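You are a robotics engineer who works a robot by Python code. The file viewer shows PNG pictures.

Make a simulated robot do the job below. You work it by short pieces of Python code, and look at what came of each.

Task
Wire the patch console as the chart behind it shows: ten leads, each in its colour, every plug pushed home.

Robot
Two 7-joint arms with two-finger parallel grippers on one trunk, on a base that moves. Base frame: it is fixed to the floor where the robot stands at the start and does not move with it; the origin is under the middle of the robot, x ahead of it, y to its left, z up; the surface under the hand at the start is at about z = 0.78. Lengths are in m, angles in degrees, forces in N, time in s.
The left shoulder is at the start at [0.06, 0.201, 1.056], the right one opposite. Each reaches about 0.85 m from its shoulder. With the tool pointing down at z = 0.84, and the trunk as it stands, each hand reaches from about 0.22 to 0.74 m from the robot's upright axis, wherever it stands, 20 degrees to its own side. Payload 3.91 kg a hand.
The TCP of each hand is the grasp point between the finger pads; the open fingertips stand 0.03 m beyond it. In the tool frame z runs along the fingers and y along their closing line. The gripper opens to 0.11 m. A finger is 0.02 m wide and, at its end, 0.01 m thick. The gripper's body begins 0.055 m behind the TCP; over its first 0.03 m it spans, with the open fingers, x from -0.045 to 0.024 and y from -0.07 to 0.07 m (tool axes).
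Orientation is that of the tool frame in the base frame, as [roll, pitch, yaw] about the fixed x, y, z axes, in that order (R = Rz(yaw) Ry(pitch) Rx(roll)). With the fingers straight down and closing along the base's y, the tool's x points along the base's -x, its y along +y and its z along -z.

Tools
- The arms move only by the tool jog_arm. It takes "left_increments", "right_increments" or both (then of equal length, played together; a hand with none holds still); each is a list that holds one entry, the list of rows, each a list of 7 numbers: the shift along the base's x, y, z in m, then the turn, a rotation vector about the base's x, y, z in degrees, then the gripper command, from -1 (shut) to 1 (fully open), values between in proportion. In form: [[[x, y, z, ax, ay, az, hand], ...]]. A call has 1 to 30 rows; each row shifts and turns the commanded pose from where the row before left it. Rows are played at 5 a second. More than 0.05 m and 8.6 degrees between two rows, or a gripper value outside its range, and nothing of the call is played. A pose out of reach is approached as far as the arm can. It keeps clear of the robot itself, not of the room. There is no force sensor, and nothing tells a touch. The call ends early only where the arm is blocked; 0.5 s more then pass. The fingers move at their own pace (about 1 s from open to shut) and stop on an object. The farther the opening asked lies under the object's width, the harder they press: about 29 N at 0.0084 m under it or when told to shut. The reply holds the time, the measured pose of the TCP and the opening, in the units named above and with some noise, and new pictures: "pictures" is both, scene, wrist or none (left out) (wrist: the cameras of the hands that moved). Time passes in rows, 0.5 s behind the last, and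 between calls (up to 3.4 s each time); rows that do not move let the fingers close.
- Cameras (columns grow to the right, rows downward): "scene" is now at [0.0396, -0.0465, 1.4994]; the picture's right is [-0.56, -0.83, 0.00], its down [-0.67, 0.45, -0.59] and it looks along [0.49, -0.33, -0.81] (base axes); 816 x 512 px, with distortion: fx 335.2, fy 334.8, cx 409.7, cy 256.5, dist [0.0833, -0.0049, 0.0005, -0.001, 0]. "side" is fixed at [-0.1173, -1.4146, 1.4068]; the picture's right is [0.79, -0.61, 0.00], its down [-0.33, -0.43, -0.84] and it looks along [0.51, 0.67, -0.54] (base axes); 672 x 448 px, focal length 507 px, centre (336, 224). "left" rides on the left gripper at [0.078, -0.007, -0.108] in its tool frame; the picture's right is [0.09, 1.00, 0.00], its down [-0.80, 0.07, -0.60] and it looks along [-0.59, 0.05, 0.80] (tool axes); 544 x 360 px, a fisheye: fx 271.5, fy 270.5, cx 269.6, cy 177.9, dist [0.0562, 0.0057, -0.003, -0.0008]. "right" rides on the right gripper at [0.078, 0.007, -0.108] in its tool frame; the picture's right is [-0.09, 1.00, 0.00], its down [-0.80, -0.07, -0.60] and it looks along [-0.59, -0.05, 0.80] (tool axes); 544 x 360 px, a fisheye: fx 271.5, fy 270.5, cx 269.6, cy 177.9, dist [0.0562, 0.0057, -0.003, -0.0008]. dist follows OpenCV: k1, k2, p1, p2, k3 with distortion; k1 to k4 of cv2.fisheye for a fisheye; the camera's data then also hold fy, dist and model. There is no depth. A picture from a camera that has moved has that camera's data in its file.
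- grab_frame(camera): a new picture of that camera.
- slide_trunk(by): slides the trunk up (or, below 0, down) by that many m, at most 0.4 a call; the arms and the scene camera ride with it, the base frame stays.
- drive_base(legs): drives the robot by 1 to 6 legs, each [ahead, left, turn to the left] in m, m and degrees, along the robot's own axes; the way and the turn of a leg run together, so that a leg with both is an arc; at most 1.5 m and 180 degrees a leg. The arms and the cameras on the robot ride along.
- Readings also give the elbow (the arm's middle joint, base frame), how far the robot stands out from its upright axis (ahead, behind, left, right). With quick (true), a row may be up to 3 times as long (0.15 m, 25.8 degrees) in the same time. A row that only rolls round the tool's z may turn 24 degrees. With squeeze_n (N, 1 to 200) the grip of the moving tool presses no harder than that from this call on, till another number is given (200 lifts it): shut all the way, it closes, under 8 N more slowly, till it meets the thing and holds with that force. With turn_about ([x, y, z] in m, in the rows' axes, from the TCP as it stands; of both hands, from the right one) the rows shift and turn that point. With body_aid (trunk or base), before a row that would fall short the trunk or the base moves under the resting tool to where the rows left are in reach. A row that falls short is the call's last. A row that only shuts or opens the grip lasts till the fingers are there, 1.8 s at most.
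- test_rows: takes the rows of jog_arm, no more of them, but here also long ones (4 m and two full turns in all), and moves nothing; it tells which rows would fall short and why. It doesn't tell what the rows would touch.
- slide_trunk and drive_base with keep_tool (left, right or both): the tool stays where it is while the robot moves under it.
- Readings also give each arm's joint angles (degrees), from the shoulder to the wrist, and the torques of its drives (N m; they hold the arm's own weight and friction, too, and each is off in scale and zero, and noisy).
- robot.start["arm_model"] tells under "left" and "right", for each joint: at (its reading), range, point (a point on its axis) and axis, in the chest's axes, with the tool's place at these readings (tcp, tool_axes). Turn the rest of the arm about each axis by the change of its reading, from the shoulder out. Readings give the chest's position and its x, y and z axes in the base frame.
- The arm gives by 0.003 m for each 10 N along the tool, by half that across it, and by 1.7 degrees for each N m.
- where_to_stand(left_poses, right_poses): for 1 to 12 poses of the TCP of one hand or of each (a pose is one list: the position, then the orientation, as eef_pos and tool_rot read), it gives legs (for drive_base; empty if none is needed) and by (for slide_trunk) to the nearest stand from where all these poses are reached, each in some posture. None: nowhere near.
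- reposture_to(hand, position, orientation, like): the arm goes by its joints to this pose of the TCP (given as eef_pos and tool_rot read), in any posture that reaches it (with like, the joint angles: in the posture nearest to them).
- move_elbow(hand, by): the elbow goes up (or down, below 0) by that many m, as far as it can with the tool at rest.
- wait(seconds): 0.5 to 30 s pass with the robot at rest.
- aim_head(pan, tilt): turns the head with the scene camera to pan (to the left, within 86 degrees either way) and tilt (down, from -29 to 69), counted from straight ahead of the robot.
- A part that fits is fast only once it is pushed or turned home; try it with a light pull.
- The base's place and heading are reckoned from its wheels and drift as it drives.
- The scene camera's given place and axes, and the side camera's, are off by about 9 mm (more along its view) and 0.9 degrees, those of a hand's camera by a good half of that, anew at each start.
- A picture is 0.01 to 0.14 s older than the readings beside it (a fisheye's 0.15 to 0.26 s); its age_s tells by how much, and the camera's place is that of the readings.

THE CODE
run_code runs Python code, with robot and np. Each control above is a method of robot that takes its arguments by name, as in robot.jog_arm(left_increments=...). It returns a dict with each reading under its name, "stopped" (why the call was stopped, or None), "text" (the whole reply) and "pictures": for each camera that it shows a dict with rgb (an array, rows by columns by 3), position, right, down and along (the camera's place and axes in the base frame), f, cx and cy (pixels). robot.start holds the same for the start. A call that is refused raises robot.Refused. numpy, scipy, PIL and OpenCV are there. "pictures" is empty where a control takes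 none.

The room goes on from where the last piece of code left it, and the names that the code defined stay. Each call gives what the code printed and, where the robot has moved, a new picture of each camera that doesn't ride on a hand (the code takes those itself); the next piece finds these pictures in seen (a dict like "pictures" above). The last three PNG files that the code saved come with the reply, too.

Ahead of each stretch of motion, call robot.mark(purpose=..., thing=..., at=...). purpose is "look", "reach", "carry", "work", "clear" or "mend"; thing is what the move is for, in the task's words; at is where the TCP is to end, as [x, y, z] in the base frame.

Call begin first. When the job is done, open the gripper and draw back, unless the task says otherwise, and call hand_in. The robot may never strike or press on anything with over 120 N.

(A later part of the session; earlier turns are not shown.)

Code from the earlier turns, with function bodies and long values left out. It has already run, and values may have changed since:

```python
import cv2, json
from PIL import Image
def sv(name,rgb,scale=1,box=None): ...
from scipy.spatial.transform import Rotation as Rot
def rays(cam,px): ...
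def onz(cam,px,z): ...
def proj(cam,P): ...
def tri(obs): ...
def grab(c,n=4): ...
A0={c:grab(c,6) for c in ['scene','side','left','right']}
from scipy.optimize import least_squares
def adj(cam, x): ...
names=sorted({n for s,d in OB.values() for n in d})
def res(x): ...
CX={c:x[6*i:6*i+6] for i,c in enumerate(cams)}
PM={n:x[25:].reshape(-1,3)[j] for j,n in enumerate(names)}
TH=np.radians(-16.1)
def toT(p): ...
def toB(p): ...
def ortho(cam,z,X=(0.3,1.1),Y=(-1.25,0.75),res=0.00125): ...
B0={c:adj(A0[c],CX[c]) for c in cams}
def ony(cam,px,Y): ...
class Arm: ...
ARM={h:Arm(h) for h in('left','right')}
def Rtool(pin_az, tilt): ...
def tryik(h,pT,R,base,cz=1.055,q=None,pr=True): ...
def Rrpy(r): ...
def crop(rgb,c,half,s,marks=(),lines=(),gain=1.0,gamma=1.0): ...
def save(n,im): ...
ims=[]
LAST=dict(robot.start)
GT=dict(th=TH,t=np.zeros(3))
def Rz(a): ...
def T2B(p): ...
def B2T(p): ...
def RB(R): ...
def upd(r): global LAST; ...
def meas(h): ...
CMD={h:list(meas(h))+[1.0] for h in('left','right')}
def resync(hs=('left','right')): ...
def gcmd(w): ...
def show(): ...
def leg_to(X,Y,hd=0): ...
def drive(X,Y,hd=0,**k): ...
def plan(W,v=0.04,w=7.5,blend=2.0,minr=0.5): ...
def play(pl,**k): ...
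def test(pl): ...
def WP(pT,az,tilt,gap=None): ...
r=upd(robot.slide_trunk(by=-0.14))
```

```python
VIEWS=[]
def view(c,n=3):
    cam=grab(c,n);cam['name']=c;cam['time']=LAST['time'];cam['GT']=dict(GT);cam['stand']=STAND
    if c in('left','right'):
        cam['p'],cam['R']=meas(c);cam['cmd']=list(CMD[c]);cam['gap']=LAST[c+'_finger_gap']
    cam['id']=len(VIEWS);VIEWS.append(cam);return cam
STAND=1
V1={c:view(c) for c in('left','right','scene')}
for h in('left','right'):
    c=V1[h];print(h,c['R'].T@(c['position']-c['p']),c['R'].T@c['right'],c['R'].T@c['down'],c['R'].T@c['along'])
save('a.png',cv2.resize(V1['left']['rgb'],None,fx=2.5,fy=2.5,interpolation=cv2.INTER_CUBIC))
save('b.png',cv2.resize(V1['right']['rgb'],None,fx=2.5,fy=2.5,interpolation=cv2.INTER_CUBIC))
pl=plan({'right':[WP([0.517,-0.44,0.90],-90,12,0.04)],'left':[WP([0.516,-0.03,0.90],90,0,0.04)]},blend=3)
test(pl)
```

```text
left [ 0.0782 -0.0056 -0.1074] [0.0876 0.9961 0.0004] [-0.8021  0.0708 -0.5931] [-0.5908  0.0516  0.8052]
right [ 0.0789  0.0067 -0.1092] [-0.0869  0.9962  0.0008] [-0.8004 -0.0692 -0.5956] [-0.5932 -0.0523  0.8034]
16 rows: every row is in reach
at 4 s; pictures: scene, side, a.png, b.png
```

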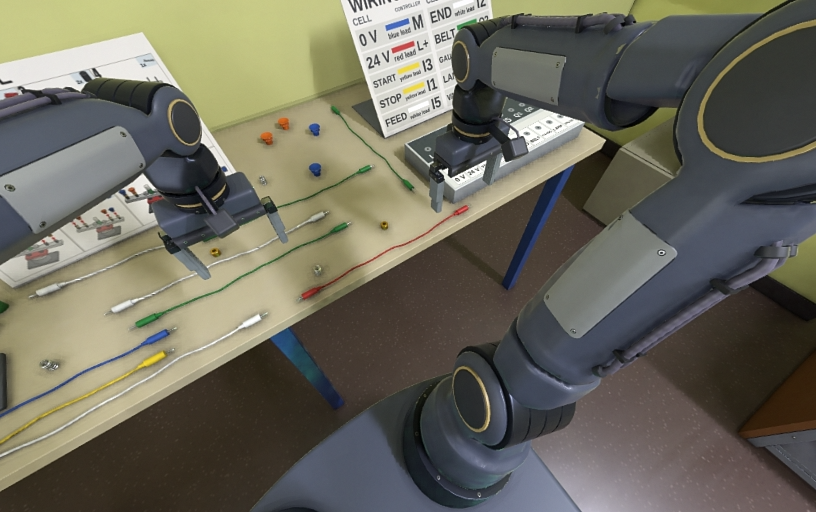

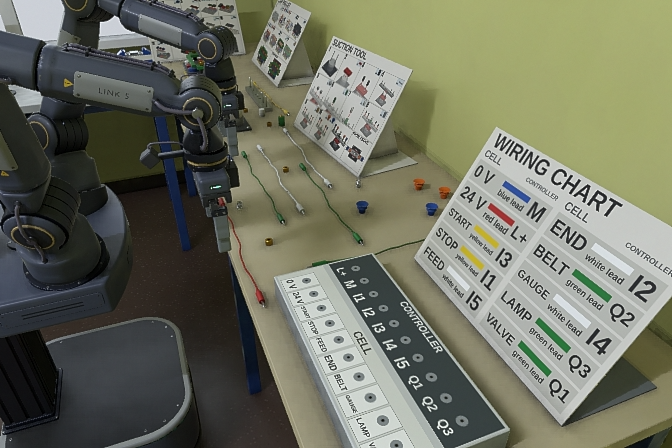

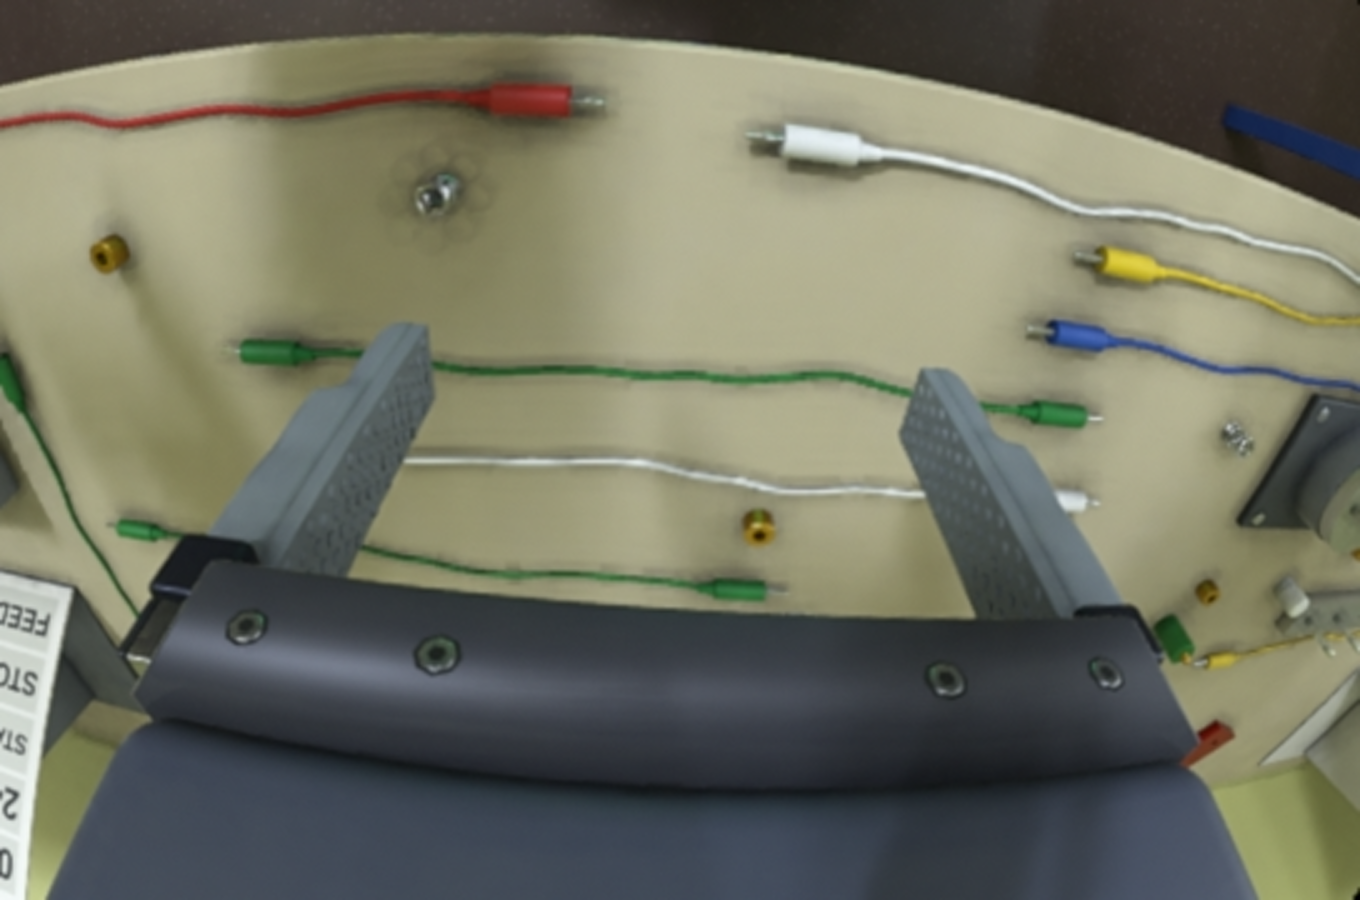

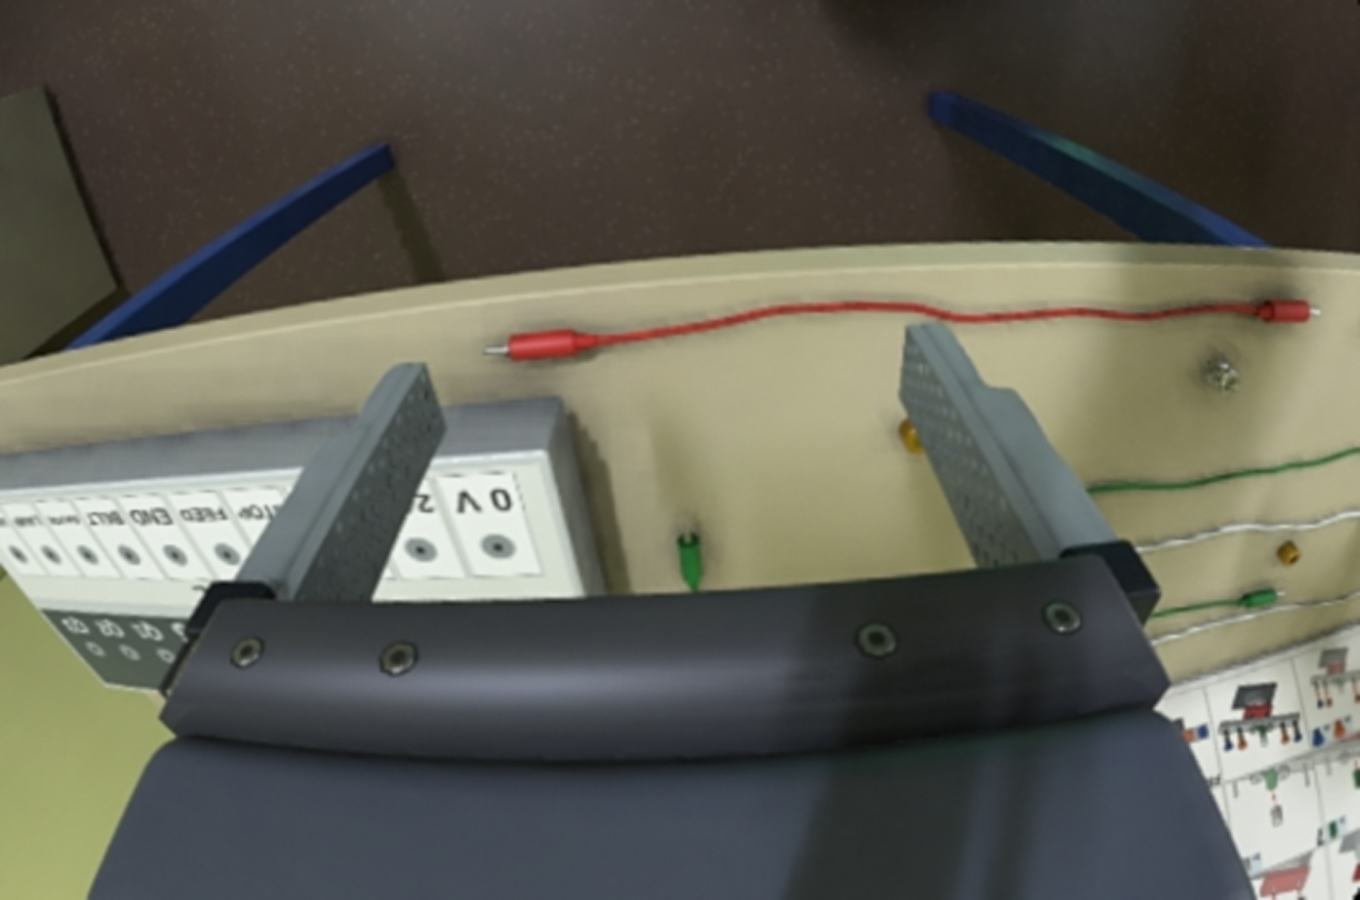

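```python
r=play(pl);show()
V2={c:view(c) for c in('left','right')}
for h in('left','right'):
    c=V2[h];p,R=CMD[h][:2];print(h,'meas',c['R'].T@(c['position']-c['p']),c['R'].T@c['along'],'cmd',R.T@(c['position']-p),R.T@c['right'],R.T@c['along'])
def big(n,c,s=2.5): save(n,cv2.resize(c['rgb'],None,fx=s,fy=s,interpolation=cv2.INTER_CUBIC))
big('a.png',V2['left']);big('b.png',V2['right'])
```

```text
left T [ 0.5144 -0.0264  0.9006] dev mm [-1.6  3.6  0.6] deg [0.1 0.1 0. ] gap 0.0399 q [-2.0, 29.4, 7.1, 81.7, -24.4, 73.7, -74.3]
right T [ 0.5151 -0.4402  0.9007] dev mm [-1.9 -0.2  0.7] deg [-0.1   0.1  -0.12] gap 0.04 q [-4.3, 32.5, 13.6, 82.1, -38.6, 79.6, -61.1]
t 8.7 base T [-0.0035 -0.2488] 0.4 chest z 0.9158
left meas [ 0.076  -0.0069 -0.1079] [-0.592   0.0523  0.8042] cmd [ 0.0794 -0.0083 -0.1086] [0.0885 0.996  0.0019] [-0.5906  0.0509  0.8053]
right meas [ 0.0779  0.0087 -0.1084] [-0.5951 -0.0509  0.802 ] cmd [ 0.0781  0.0105 -0.1091] [-0.0898  0.996  -0.0042] [-0.5936 -0.0503  0.8031]
at 9 s; pictures: scene, side, a.png, b.png
```

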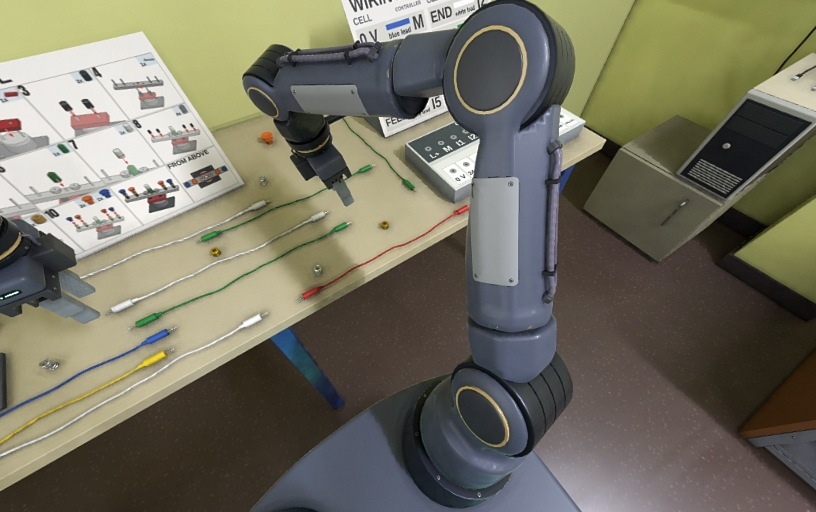

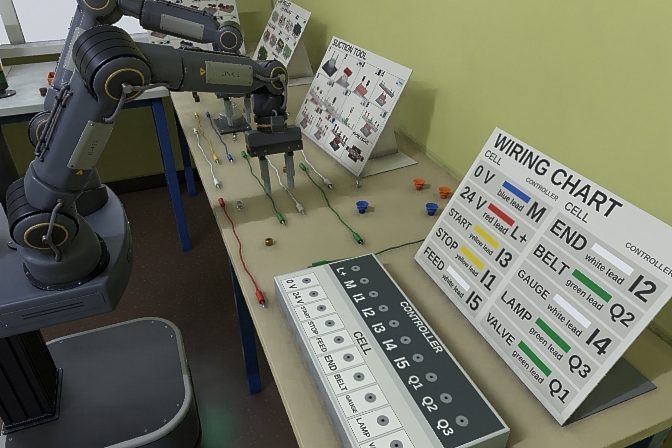

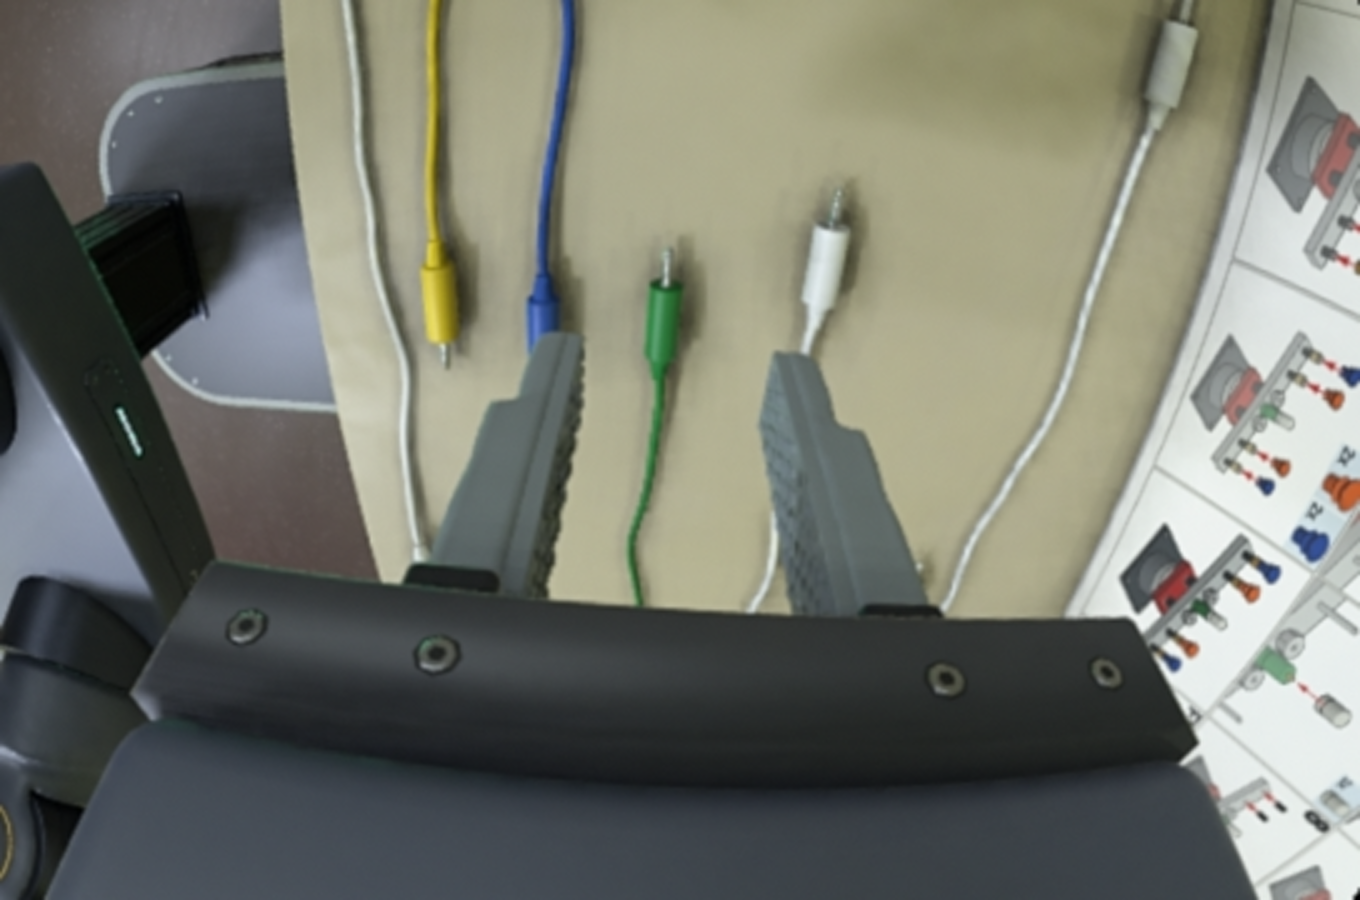

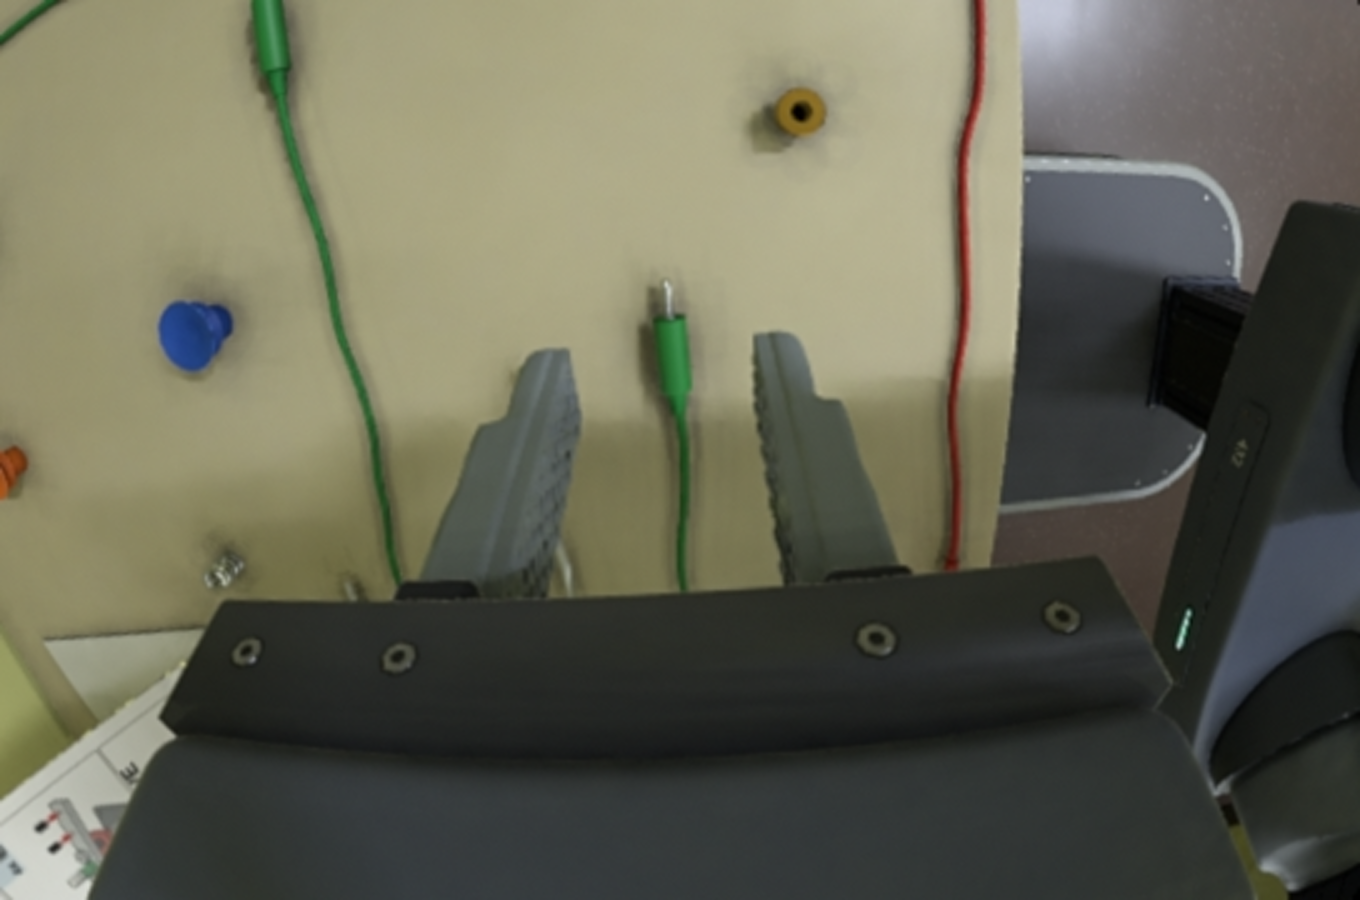

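```python
save('a.png',np.hstack([crop(V2['right']['rgb'],(268,140),(25,40),12),crop(V2['left']['rgb'],(266,124),(25,40),12),crop(V2['left']['rgb'],(331,105),(25,40),12)]))
save('b.png',np.vstack([crop(V1['left']['rgb'],(216,41),(45,20),14),crop(V1['left']['rgb'],(326,58),(45,20),14)]))
```

```text
at 9 s; pictures: a.png, b.png
```

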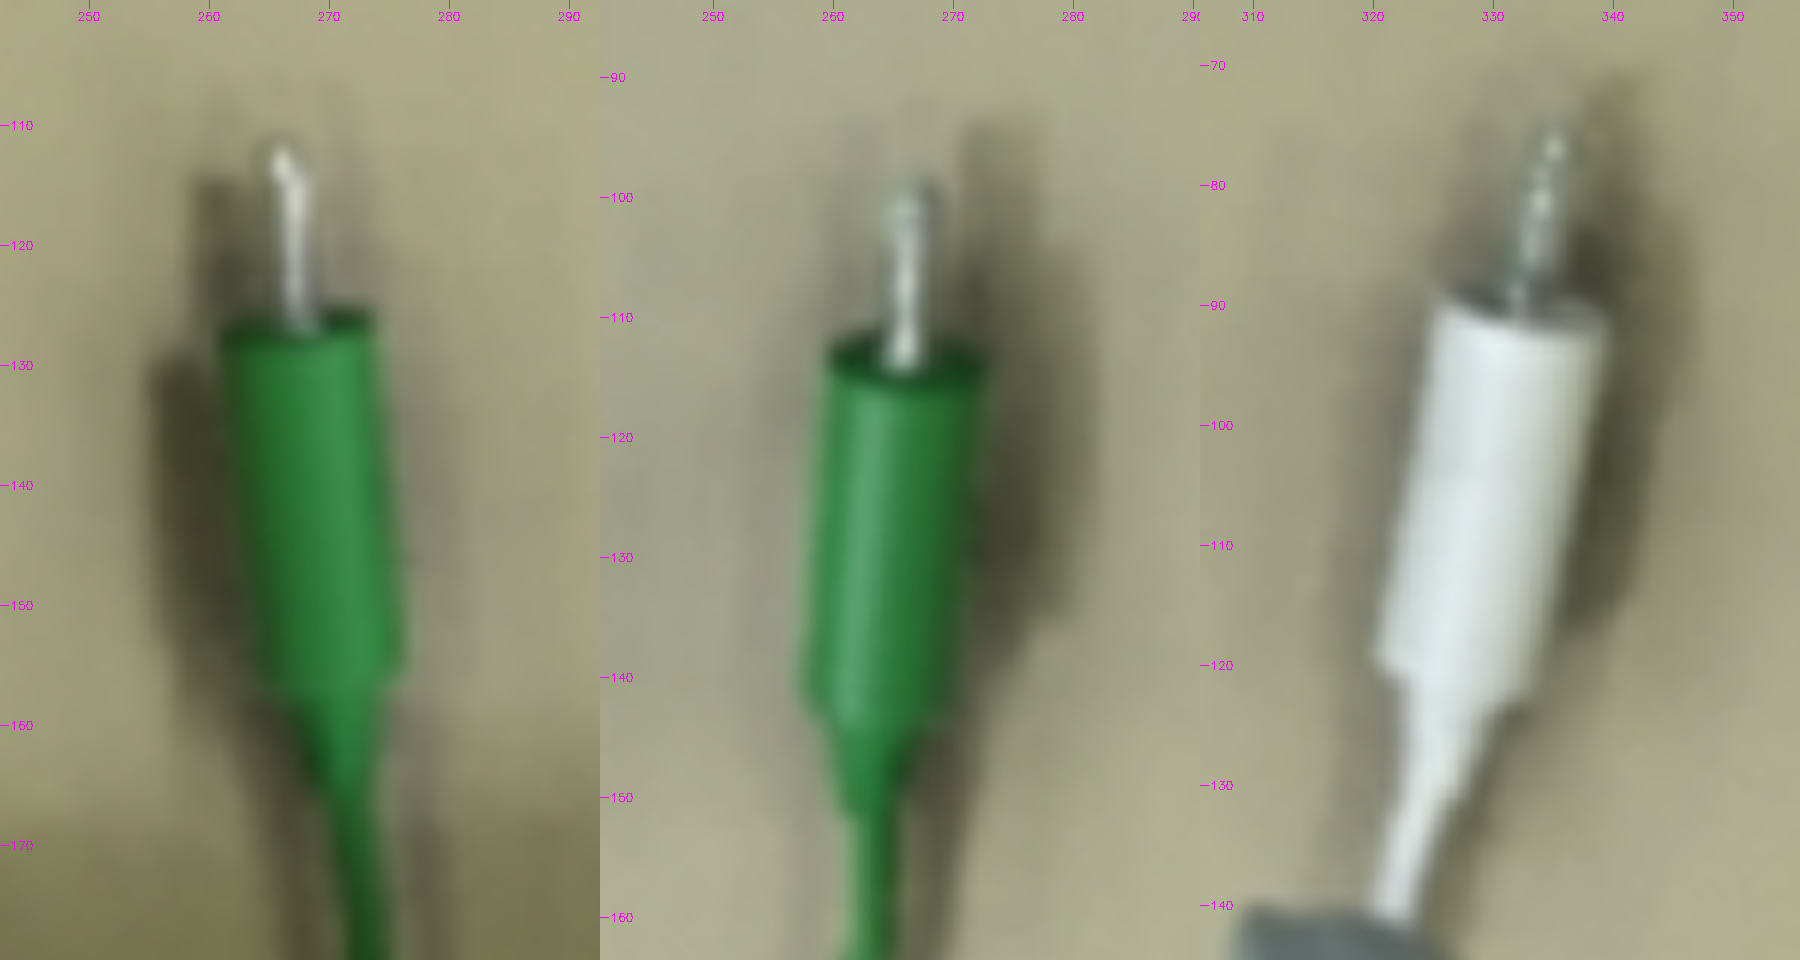

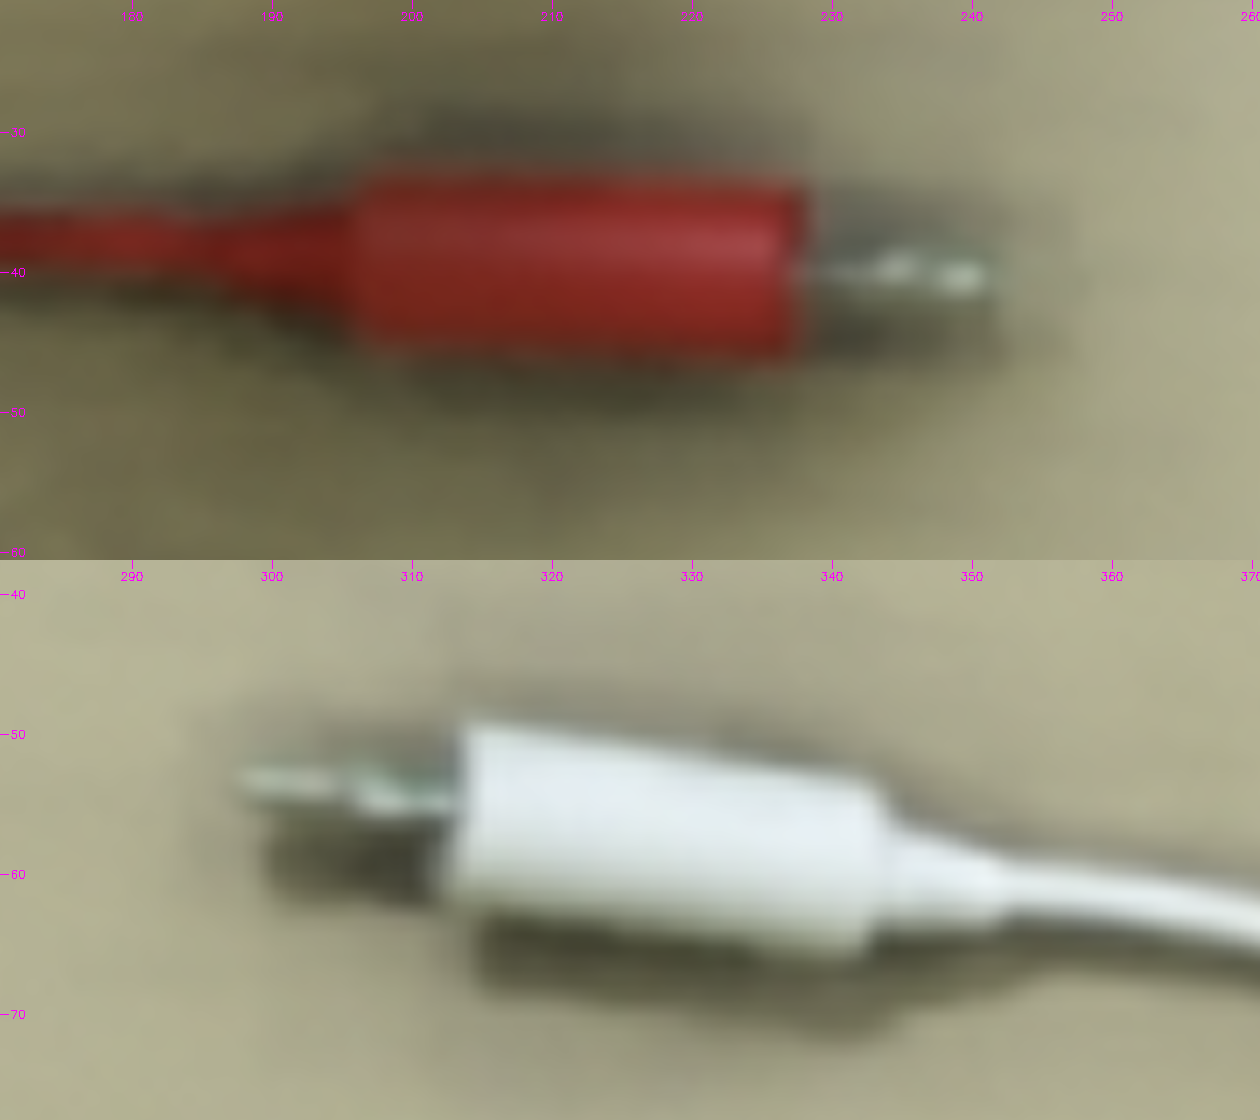

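```python
from scipy.ndimage import map_coordinates,gaussian_filter1d
PR,PL,PIN=0.006,0.028,0.014
def unit(v): v=np.array(v,float);return v/np.linalg.norm(v,axis=-1,keepdims=True)
def sil(cam,F,d,r=None,L=None):
    # 3D edge samples of the plug body: points, neighbours (for tangents), kinds
    r=r or PR;L=L or PL
    v=cam['position']-F;ax=v@d;e1=v-ax*d;D=np.linalg.norm(e1);e1/=D;e2=np.cross(d,e1);ph=np.arccos(min(r/D,1))
    P=[];Q=[];K=[]
    rim=lambda t,a:F-t*d+r*(np.cos(a)*e1+np.sin(a)*e2)
    for sg in(-1,1):
        for t in np.linspace(0.002,L-0.002,13): P.append(rim(t,sg*ph));Q.append(rim(t+1e-4,sg*ph));K.append(0)
    for a in np.radians([-50,-38,-26,-13,0,13,26,38,50]):
        P.append(rim(0,a));Q.append(rim(0,a+0.01));K.append(1)
    for a in np.radians([-58,-48,48,58]):
        a2=a if ax>-L else np.pi-a
        P.append(rim(L,a2));Q.append(rim(L,a2+0.01));K.append(2)
    return np.array(P),np.array(Q),np.array(K)
def outline(cam,F,d):
    v=cam['position']-F;e1=unit(v-(v@d)*d);e2=np.cross(d,e1);a=np.linspace(0,2*np.pi,25)[:,None]
    c=np.cos(a)*e1+np.sin(a)*e2
    Ls=[F+PR*c,F-PL*d+PR*c,[F+PR*e2,F-PL*d+PR*e2],[F-PR*e2,F-PL*d-PR*e2],[F+0.002*e2,F+PIN*d+0.002*e2,F+PIN*d-0.002*e2,F-0.002*e2]]
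    return [proj(cam,np.array(l)) for l in Ls]
def feat(rgb,cw=2.5):
    f=rgb.astype(np.float32);Y=f@np.array([.299,.587,.114],np.float32)
    return np.stack([Y,cw*(f[...,0]-Y)*0.71,cw*(f[...,2]-Y)*0.56],-1)
def edges(cam,u,n,rng):
    if 'ft' not in cam: cam['ft']=feat(cam['rgb'])
    s=np.arange(-rng-1.5,rng+1.51,0.125);X=u[:,None,:]+s[None,:,None]*n[:,None,:]
    x0,y0=np.maximum(np.floor(X.reshape(-1,2).min(0)).astype(int)-5,0);x1,y1=np.ceil(X.reshape(-1,2).max(0)).astype(int)+6
    sub=cam['ft'][y0:y1,x0:x1]
    if sub.size==0: return np.zeros(len(u)),np.zeros(len(u))
    pr=np.stack([map_coordinates(sub[...,k],[X[...,1]-y0,X[...,0]-x0],order=3,mode='nearest') for k in range(3)],-1)
    g=np.linalg.norm(gaussian_filter1d(pr,3,axis=1,order=1),axis=2)*8
    m=np.abs(s)<=rng;off=np.zeros(len(u));st=np.zeros(len(u))
    for i in range(len(u)):
        gi=g[i];pk=np.where(m&(gi>=np.roll(gi,1))&(gi>np.roll(gi,-1)))[0]
        if len(pk)==0: continue
        j=pk[np.argmax(gi[pk]*np.exp(-0.5*(s[pk]/rng)**2))];a,b,c=gi[j-1:j+2]
        off[i]=s[j]+0.125*0.5*(a-c)/(a-2*b+c-1e-9);st[i]=b
    H,W=cam['rgb'].shape[:2];st[(u[:,0]<2)|(u[:,1]<2)|(u[:,0]>W-3)|(u[:,1]>H-3)]=0
    return off,st
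def dvec(az,el): return np.array([np.cos(az)*np.cos(el),np.sin(az)*np.cos(el),np.sin(el)])
def fitplug(cs,F,d,prior=None,rngs=(4,3,2,1.5,1.2),occ=None,free_r=False,pr=False):
    F=np.array(F,float);d=unit(d);b1=unit(np.cross(d,[0.3,0.2,1] if abs(d[2])<0.8 else [1,0,0]));b2=np.cross(d,b1);d0=d;F0=F
    get=lambda x:(F0+x[:3]*1e-3,unit(d0+x[3]*0.05*b1+x[4]*0.05*b2),PR+x[5]*1e-3,PL+x[6]*1e-3)
    x=np.zeros(7)
    for rng in rngs:
        M=[]
        for c in cs:
            P,Q,K=sil(c,*get(x));u=proj(c,P);t=unit(proj(c,Q)-u);n=np.c_[-t[:,1],t[:,0]]
            off,st=edges(c,u,n,rng);w=np.clip((st-3)/12,0,1)*np.where(K==2,0.5,1)
            if occ: w=w*occ(c,P,u,K)
            M.append((u+off[:,None]*n,n,w))
        def f(x):
            g=get(x);r=[]
            for c,(e,n,w) in zip(cs,M):
                q=((proj(c,sil(c,*g)[0])-e)*n).sum(1)/(0.25*rng);r+=list(w*np.sign(q)*np.sqrt(np.log1p(q*q)))
            r+=list(x[:5]*0.02)+list(x[5:]*(0.3 if free_r else 100))
            if prior: r+=list(prior(g[0],g[1]))
            return np.array(r)
        s=least_squares(f,x,diff_step=None,x_scale=1.0,max_nfev=30);x=s.x
    g=get(x);info=[]
    for c,(e,n,w) in zip(cs,M):
        q=((proj(c,sil(c,*g)[0])-e)*n).sum(1);ok=(w>0.3)&(np.abs(q)<0.8);info.append((int(ok.sum()),round(float(np.sqrt(np.mean(q[ok]**2))) if ok.any() else 9,2)));c['edgepts']=e[w>0.3]
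    if pr: print('F',B2T(g[0]),'d',g[1]@Rz(GT['th']),'r,L %.2f %.2f'%(g[2]*1e3,g[3]*1e3),info)
    return g[0],g[1],info
def pcrop(c,F,d,half=40,s=7,**k):
    return crop(c['rgb'],proj(c,F-0.008*d)[0],half,s,lines=outline(c,F,d),marks=c.get('edgepts',[]),**k)
ZP=0.789
def lying(z=None): return lambda F,d:[(F[2]-(z or ZP))/0.0001,d[2]/0.01]
def initplug(c,pf,pb,z=None):
    a,b=onz(c,[pf,pb],z or ZP);return a,unit(a-b)
ims=[];PO=[]
for nm,c,pf,pb in [('g1R',V2['right'],(267.5,127),(270.5,156)),('g1L',V2['left'],(266,113.5),(263.5,143)),('w2L',V2['left'],(332.5,90.5),(326.5,121.5)),('redL',V1['left'],(227.5,40),(195.5,39)),('w1R',V1['left'],(313,55.5),(343.5,59.5)),('redR',V1['right'],(203.5,139),(231,136.5))]:
    F,d=initplug(c,pf,pb);print(nm,end=' ');F,d,_=fitplug([c],F,d,lying(),free_r=True,pr=True);ims.append(pcrop(c,F,d,30,9))
save('a.png',np.vstack([np.hstack(ims[:3]),np.hstack(ims[3:])]))
```

```text
g1R F [ 0.5169 -0.4375  0.789 ] d [ 0.0127 -0.9999 -0.0005] r,L 5.53 28.03 [(38, 0.27)]
g1L F [ 0.5123 -0.0427  0.789 ] d [0.0026 1.     0.0003] r,L 5.62 27.92 [(39, 0.15)]
w2L F [ 0.5662 -0.0152  0.789 ] d [-0.0072  1.      0.0005] r,L 5.94 28.25 [(39, 0.17)]
redL F [ 0.4052 -0.2881  0.789 ] d [-0.0032  1.      0.0006] r,L 5.62 28.71 [(39, 0.14)]
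w1R F [ 0.4118 -0.2114  0.789 ] d [-0.0022 -1.      0.0005] r,L 5.81 28.24 [(38, 0.18)]
redR F [ 0.4098 -0.6909  0.789 ] d [ 0.0094 -1.     -0.0007] r,L 5.59 27.47 [(39, 0.14)]
at 9 s; pictures: a.png
```

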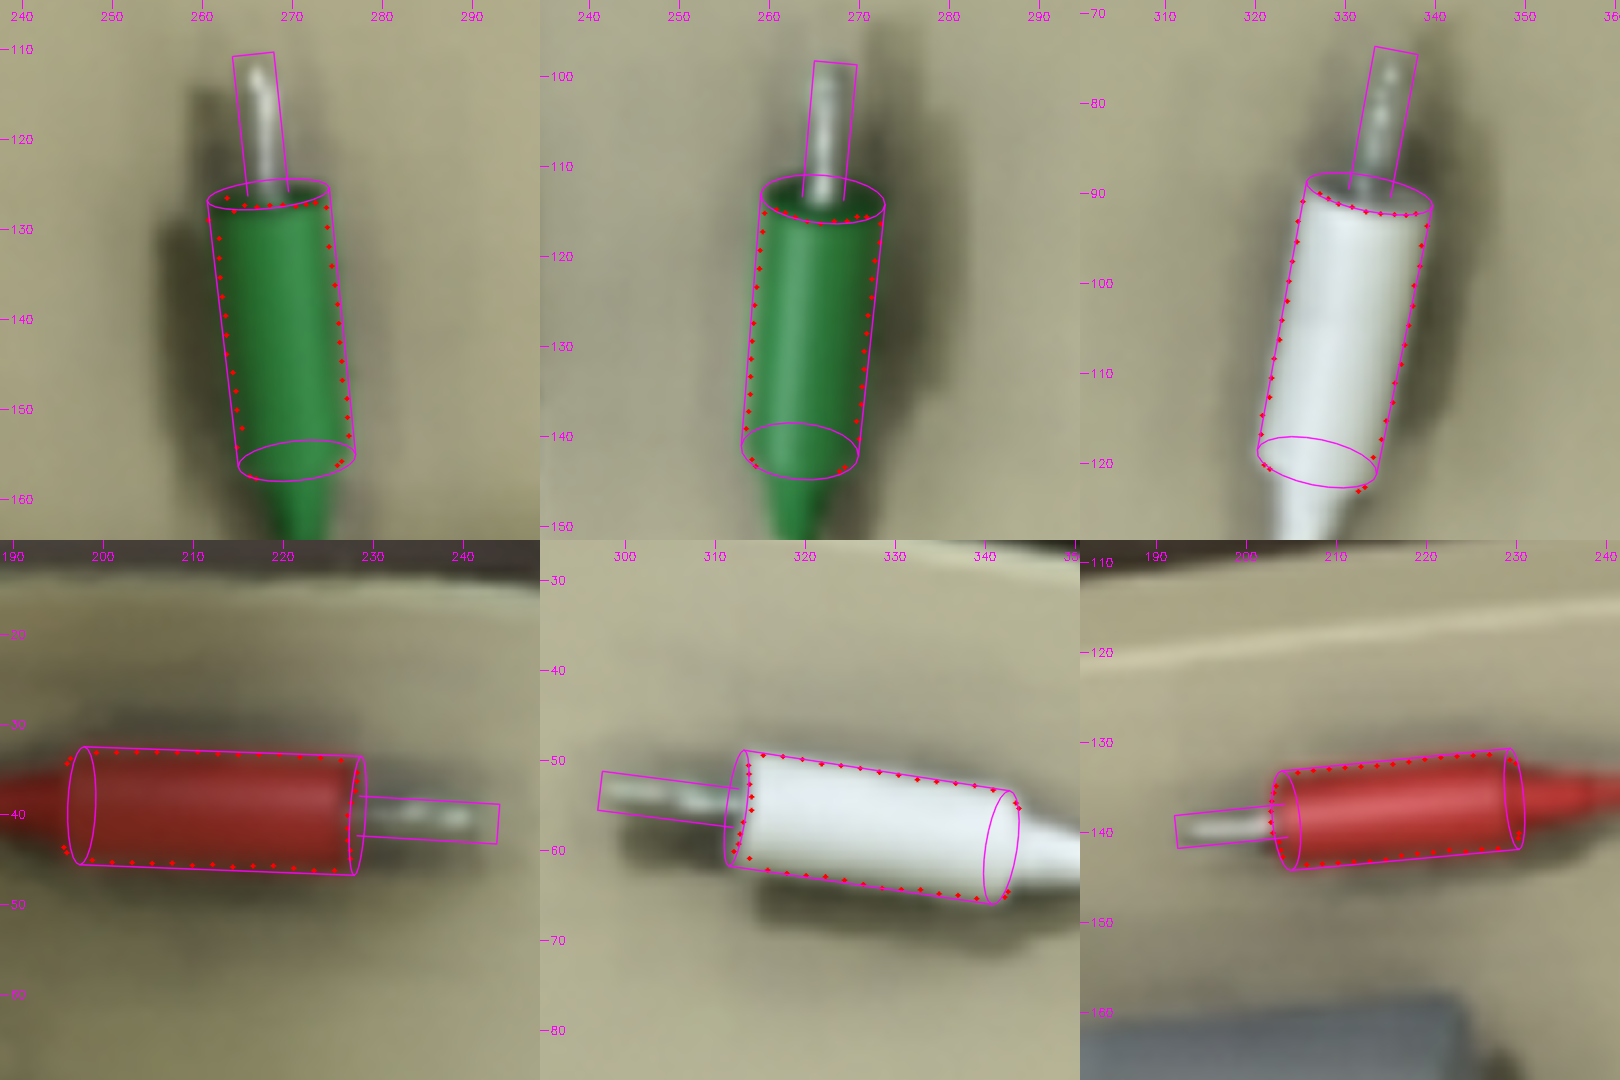

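```python
ZTIP=0.026;ZTAB=0.783
def grasp_pose(F,d,alpha=50,lift=0.0008,s=0.0185,ztab=None):
    az=np.degrees(np.arctan2(d[1],d[0]));R=Rtool(az,alpha);dh=unit([d[0],d[1],0])
    K=np.array(F)-s*dh;K[2]=(ztab or ZTAB)+lift
    return K-R@np.array([-0.01,0,ZTIP]),R
F=T2B([0.5172,-0.439,0.789]);d=RB(np.eye(3))@np.array([0,-1.,0])
p,R=grasp_pose(F,d,lift=0.028)
pl=plan({'right':[(p,R,gcmd(0.034))]},blend=3);test(pl)
r=play(pl);show();print(LAST['right_joint torques'])
V3={c:view(c) for c in('right',)}
big('a.png',V3['right'])
c=V3['right'];p,R=CMD['right'][:2];print('meas',c['R'].T@(c['position']-c['p']),c['R'].T@c['along'],'cmd',R.T@(c['position']-p),R.T@c['right'],R.T@c['along'])
```

```text
9 rows: every row is in reach
left T [ 0.5145 -0.0258  0.9004] dev mm [-1.5  4.2  0.4] deg [0.1 0.1 0. ] gap 0.0399 q [-1.9, 29.4, 7.1, 81.7, -24.5, 73.7, -74.3]
right T [ 0.5172 -0.4062  0.8374] dev mm [0.  0.8 2. ] deg [0.2  0.13 0.05] gap 0.0346 q [-22.9, 53.4, 1.6, 80.6, -60.0, 93.0, -40.4]
t 10.8 base T [-0.0035 -0.2488] 0.4 chest z 0.9158
[-3.62, -17.29, 1.94, -5.21, -0.66, 0.6, -0.02]
meas [ 0.0775  0.0097 -0.1084] [-0.59   -0.0541  0.8055] cmd [ 0.0789  0.0094 -0.1101] [-0.0854  0.9964  0.0015] [-0.593  -0.0521  0.8035]
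at 11 s; pictures: scene, side, a.png
```

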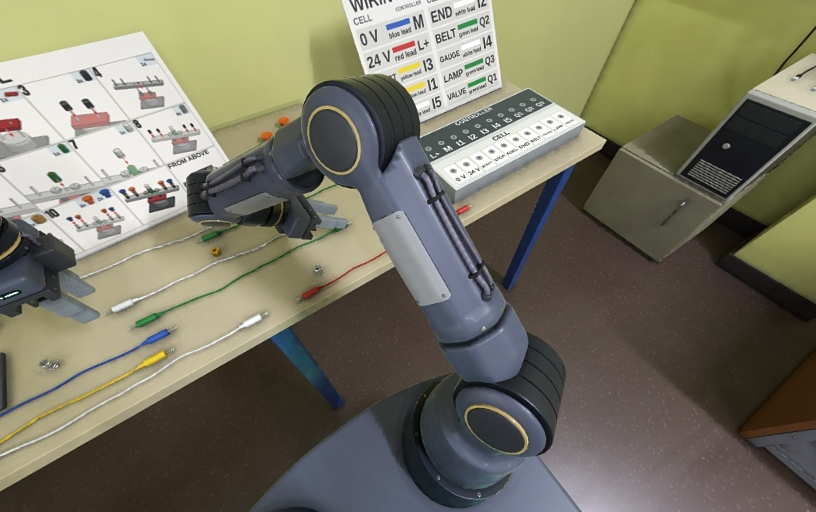

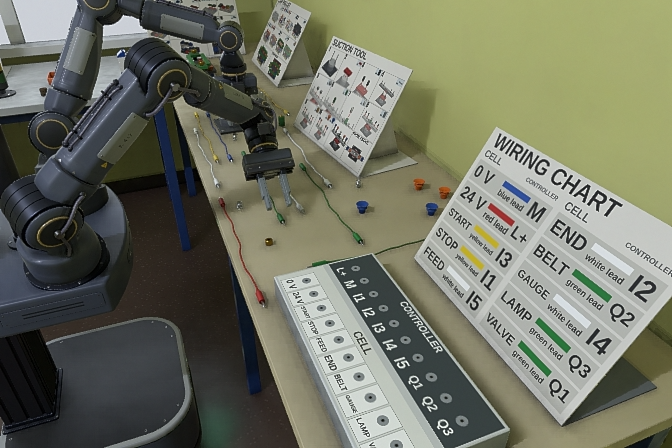

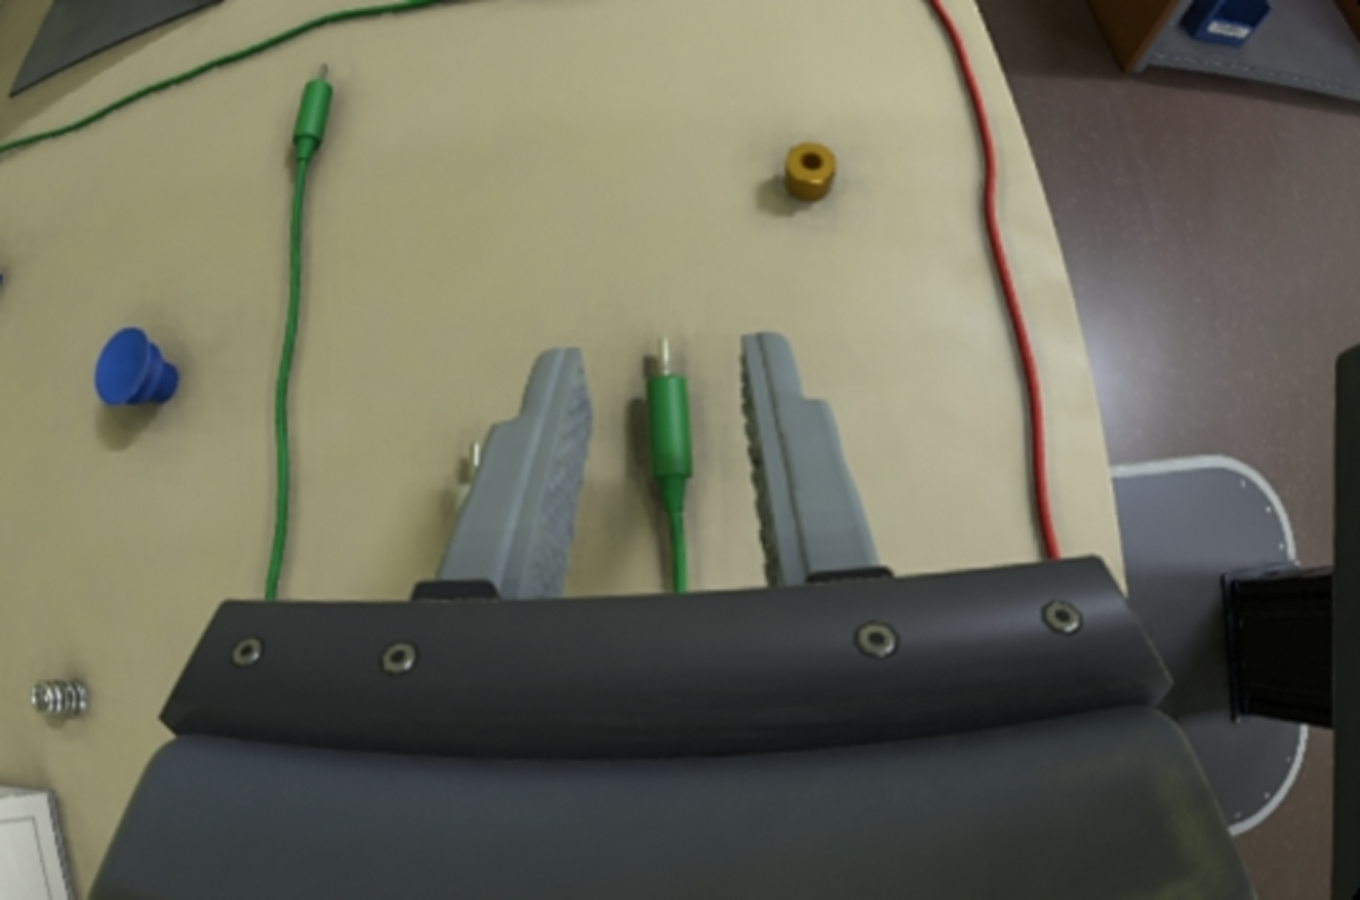

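```python
def mount0(h):
    s=1 if h=='left' else -1
    r=unit([0.0879*s,0.9961,0]);a=unit([-0.593,0.0523*s,0.8035]);a=unit(a-(a@r)*r)
    return np.array([0.0779,-0.0069*s,-0.108]),np.array([r,np.cross(a,r),a]).T
HE={h:np.zeros(6) for h in('left','right')}
def mount(h,x=None):
    x=HE[h] if x is None else x
    t,R=mount0(h);return t+x[:3],R@Rot.from_rotvec(x[3:]).as_matrix()
def toolpose(c):
    t,Rm=mount0(c['name']);U,_,Vt=np.linalg.svd(np.array([c['right'],c['down'],c['along']]).T);Rc=U@Vt@Rm.T
    R=Rot.from_matrix(np.array([Rc,c['R']])).mean().as_matrix()
    return (c['position']-R@t+c['p'])/2,R
def hcam(c,p=None,R=None,x=None):
    if p is None: p,R=toolpose(c)
    t,Rm=mount(c['name'],x);o={k:c[k] for k in('f','fy','cx','cy','dist','model','rgb','name','gap') if k in c}
    if 'ft' in c:o['ft']=c['ft']
    o['position']=p+R@t;o['right'],o['down'],o['along']=(R@Rm).T;o['tp']=p;o['tR']=R;return o
def hand_boxes(gap,m=0.0):
    g=gap/2;B=[((-0.045,-0.075,-0.11),(0.026,0.075,-0.053))]
    for s in(-1,1):
        for z0,z1,th in((0.0,ZTIP,0.010),(-0.055,0.003,0.016)):
            y=sorted((s*g,s*(g+th)));B.append(((-0.0103,y[0],z0),(0.0103,y[1],z1)))
    return [(np.array(a)-m,np.array(b)+m) for a,b in B]
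def hidden(o,P,tp,tR,gap,m=0.001):
    a=(o-tp)@tR;D=(np.array(P).reshape(-1,3)-tp)@tR-a;hid=np.zeros(len(D),bool)
    for lo,hi in hand_boxes(gap,m):
        t1=(lo-a)/(D+1e-12);t2=(hi-a)/(D+1e-12);tn=np.minimum(t1,t2).max(1);tf=np.maximum(t1,t2).min(1);hid|=(tn<tf)&(tn<0.995)&(tf>0)
    return hid
def occ_own(c,P,u,K): return 1.0*~hidden(c['position'],P,c['tp'],c['tR'],c['gap'],0.0015)
for h in('left','right'):
    A0[h].update(name=h,p=np.array(robot.start[h+'_eef_pos']),R=Rrpy(robot.start[h+'_tool_rot']),gap=0.11,stand=0)
    HE[h]=np.r_[mount0(h)[1]@CX[h][:3],CX[h][3:]]*0.7
PLG={}
for n in names:
    if n[0]!='_':
        d=np.array([-1.,0,0]) if n=='g3N' else np.array([0,1. if n[-1]=='L' else -1.,0])
        if n[:2]=='y2': d=unit([-0.073,1,0])*d[1]
        PLG[n]=(toT(PM[n])+0.014*d-[0,0,0.001],d)
CV=[A0['left'],A0['right'],V1['left'],V1['right'],V2['left'],V2['right'],V3['right']]
OBS=[];ims=[]
for i,v in enumerate(CV):
    c=hcam(v);c['ft']=feat(c['rgb'])
    for n,(F,d) in PLG.items():
        F=T2B(F);d=Rz(GT['th'])@d;pts=np.array([F,F-PL*d]);u=proj(c,pts)
        if ((pts-c['position'])@c['along']<0.05).any() or (u<4).any() or (u[:,0]>540).any() or (u[:,1]>235).any() or hidden(c['position'],pts,c['tp'],c['tR'],c['gap'],0.003).any() or np.linalg.norm(u[0]-u[1])<12: continue
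        F2,d2,info=fitplug([c],F,d,lying(),rngs=(6,4,3,2,1.5,1.2),occ=occ_own)
        print(i,n,np.round((F2-F)@Rz(GT['th'])*1000,1),info)
        if info[0][0]>=33 and info[0][1]<0.42: OBS.append((i,n,proj(c,F2-0.008*d2)[0]));im=pcrop(c,F2,d2,25,4);cv2.putText(im,'%d %s'%(i,n),(40,190),0,0.6,(0,0,0),2);ims.append(im)
while len(ims)%8: ims.append(np.zeros_like(ims[0]))
save('a.png',np.vstack([np.hstack(ims[i:i+8]) for i in range(0,len(ims),8)]))
```

```text
0 bL [ 1.5 -0.9  0.2] [(39, 0.25)]
0 bR [0.9 0.6 0.1] [(39, 0.26)]
0 g1L [1.  0.4 0. ] [(37, 0.26)]
0 g2L [0.9 2.2 0.2] [(33, 0.24)]
0 w1L [ 1.6 -0.7 -0.1] [(33, 0.34)]
0 w2L [ 0.9 -0.7  0.1] [(35, 0.38)]
0 w3L [ 3.5 -1.5 -0.1] [(31, 0.28)]
0 y1L [ 1.9 -2.   0.3] [(29, 0.39)]
0 y1R [1.4 0.3 0.1] [(31, 0.32)]
1 bR [ 1.2 -2.6  0.1] [(35, 0.27)]
1 g1R [0.  0.8 0.2] [(39, 0.28)]
1 g2L [-0.2 -0.9  0.2] [(39, 0.2)]
1 g2R [0.  0.7 0.1] [(39, 0.13)]
1 g3N [-2.4  1.7  0.1] [(30, 0.23)]
1 redL [ 0.2  1.1 -0. ] [(38, 0.33)]
1 w1R [-0.2 -0.6  0.2] [(36, 0.32)]
1 w2R [3.2 1.3 0.1] [(24, 0.37)]
1 w3R [ 3.   2.8 -0.1] [(24, 0.35)]
1 y1R [ 0.8 -0.2  0.1] [(36, 0.35)]
2 bR [-0.6 -3.3  0.1] [(32, 0.37)]
2 g1R [ 1.  -0.2  0.2] [(37, 0.27)]
2 redL [ 0.6 -0.1 -0. ] [(35, 0.39)]
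2 w1R [-0.  -2.1  0.2] [(38, 0.28)]
2 y1R [-0.6 -2.4  0.1] [(37, 0.4)]
3 redL [ 2.3 -1.1 -0. ] [(37, 0.28)]
3 redR [6.2 1.  0.4] [(38, 0.35)]
4 g1L [-4.6 -1.1  0. ] [(34, 0.41)]
4 w2L [-4.3  0.4  0.1] [(38, 0.17)]
4 w3L [-4.2  1.3 -0.1] [(39, 0.18)]
4 y1R [-4.8 -0.2  0.1] [(37, 0.31)]
5 g1R [1.5 5.2 0.2] [(32, 0.39)]
6 g1R [3.3 2.6 0.2] [(19, 0.21)]
6 g2R [3.7 2.2 0.1] [(28, 0.34)]
at 11 s; pictures: a.png
```

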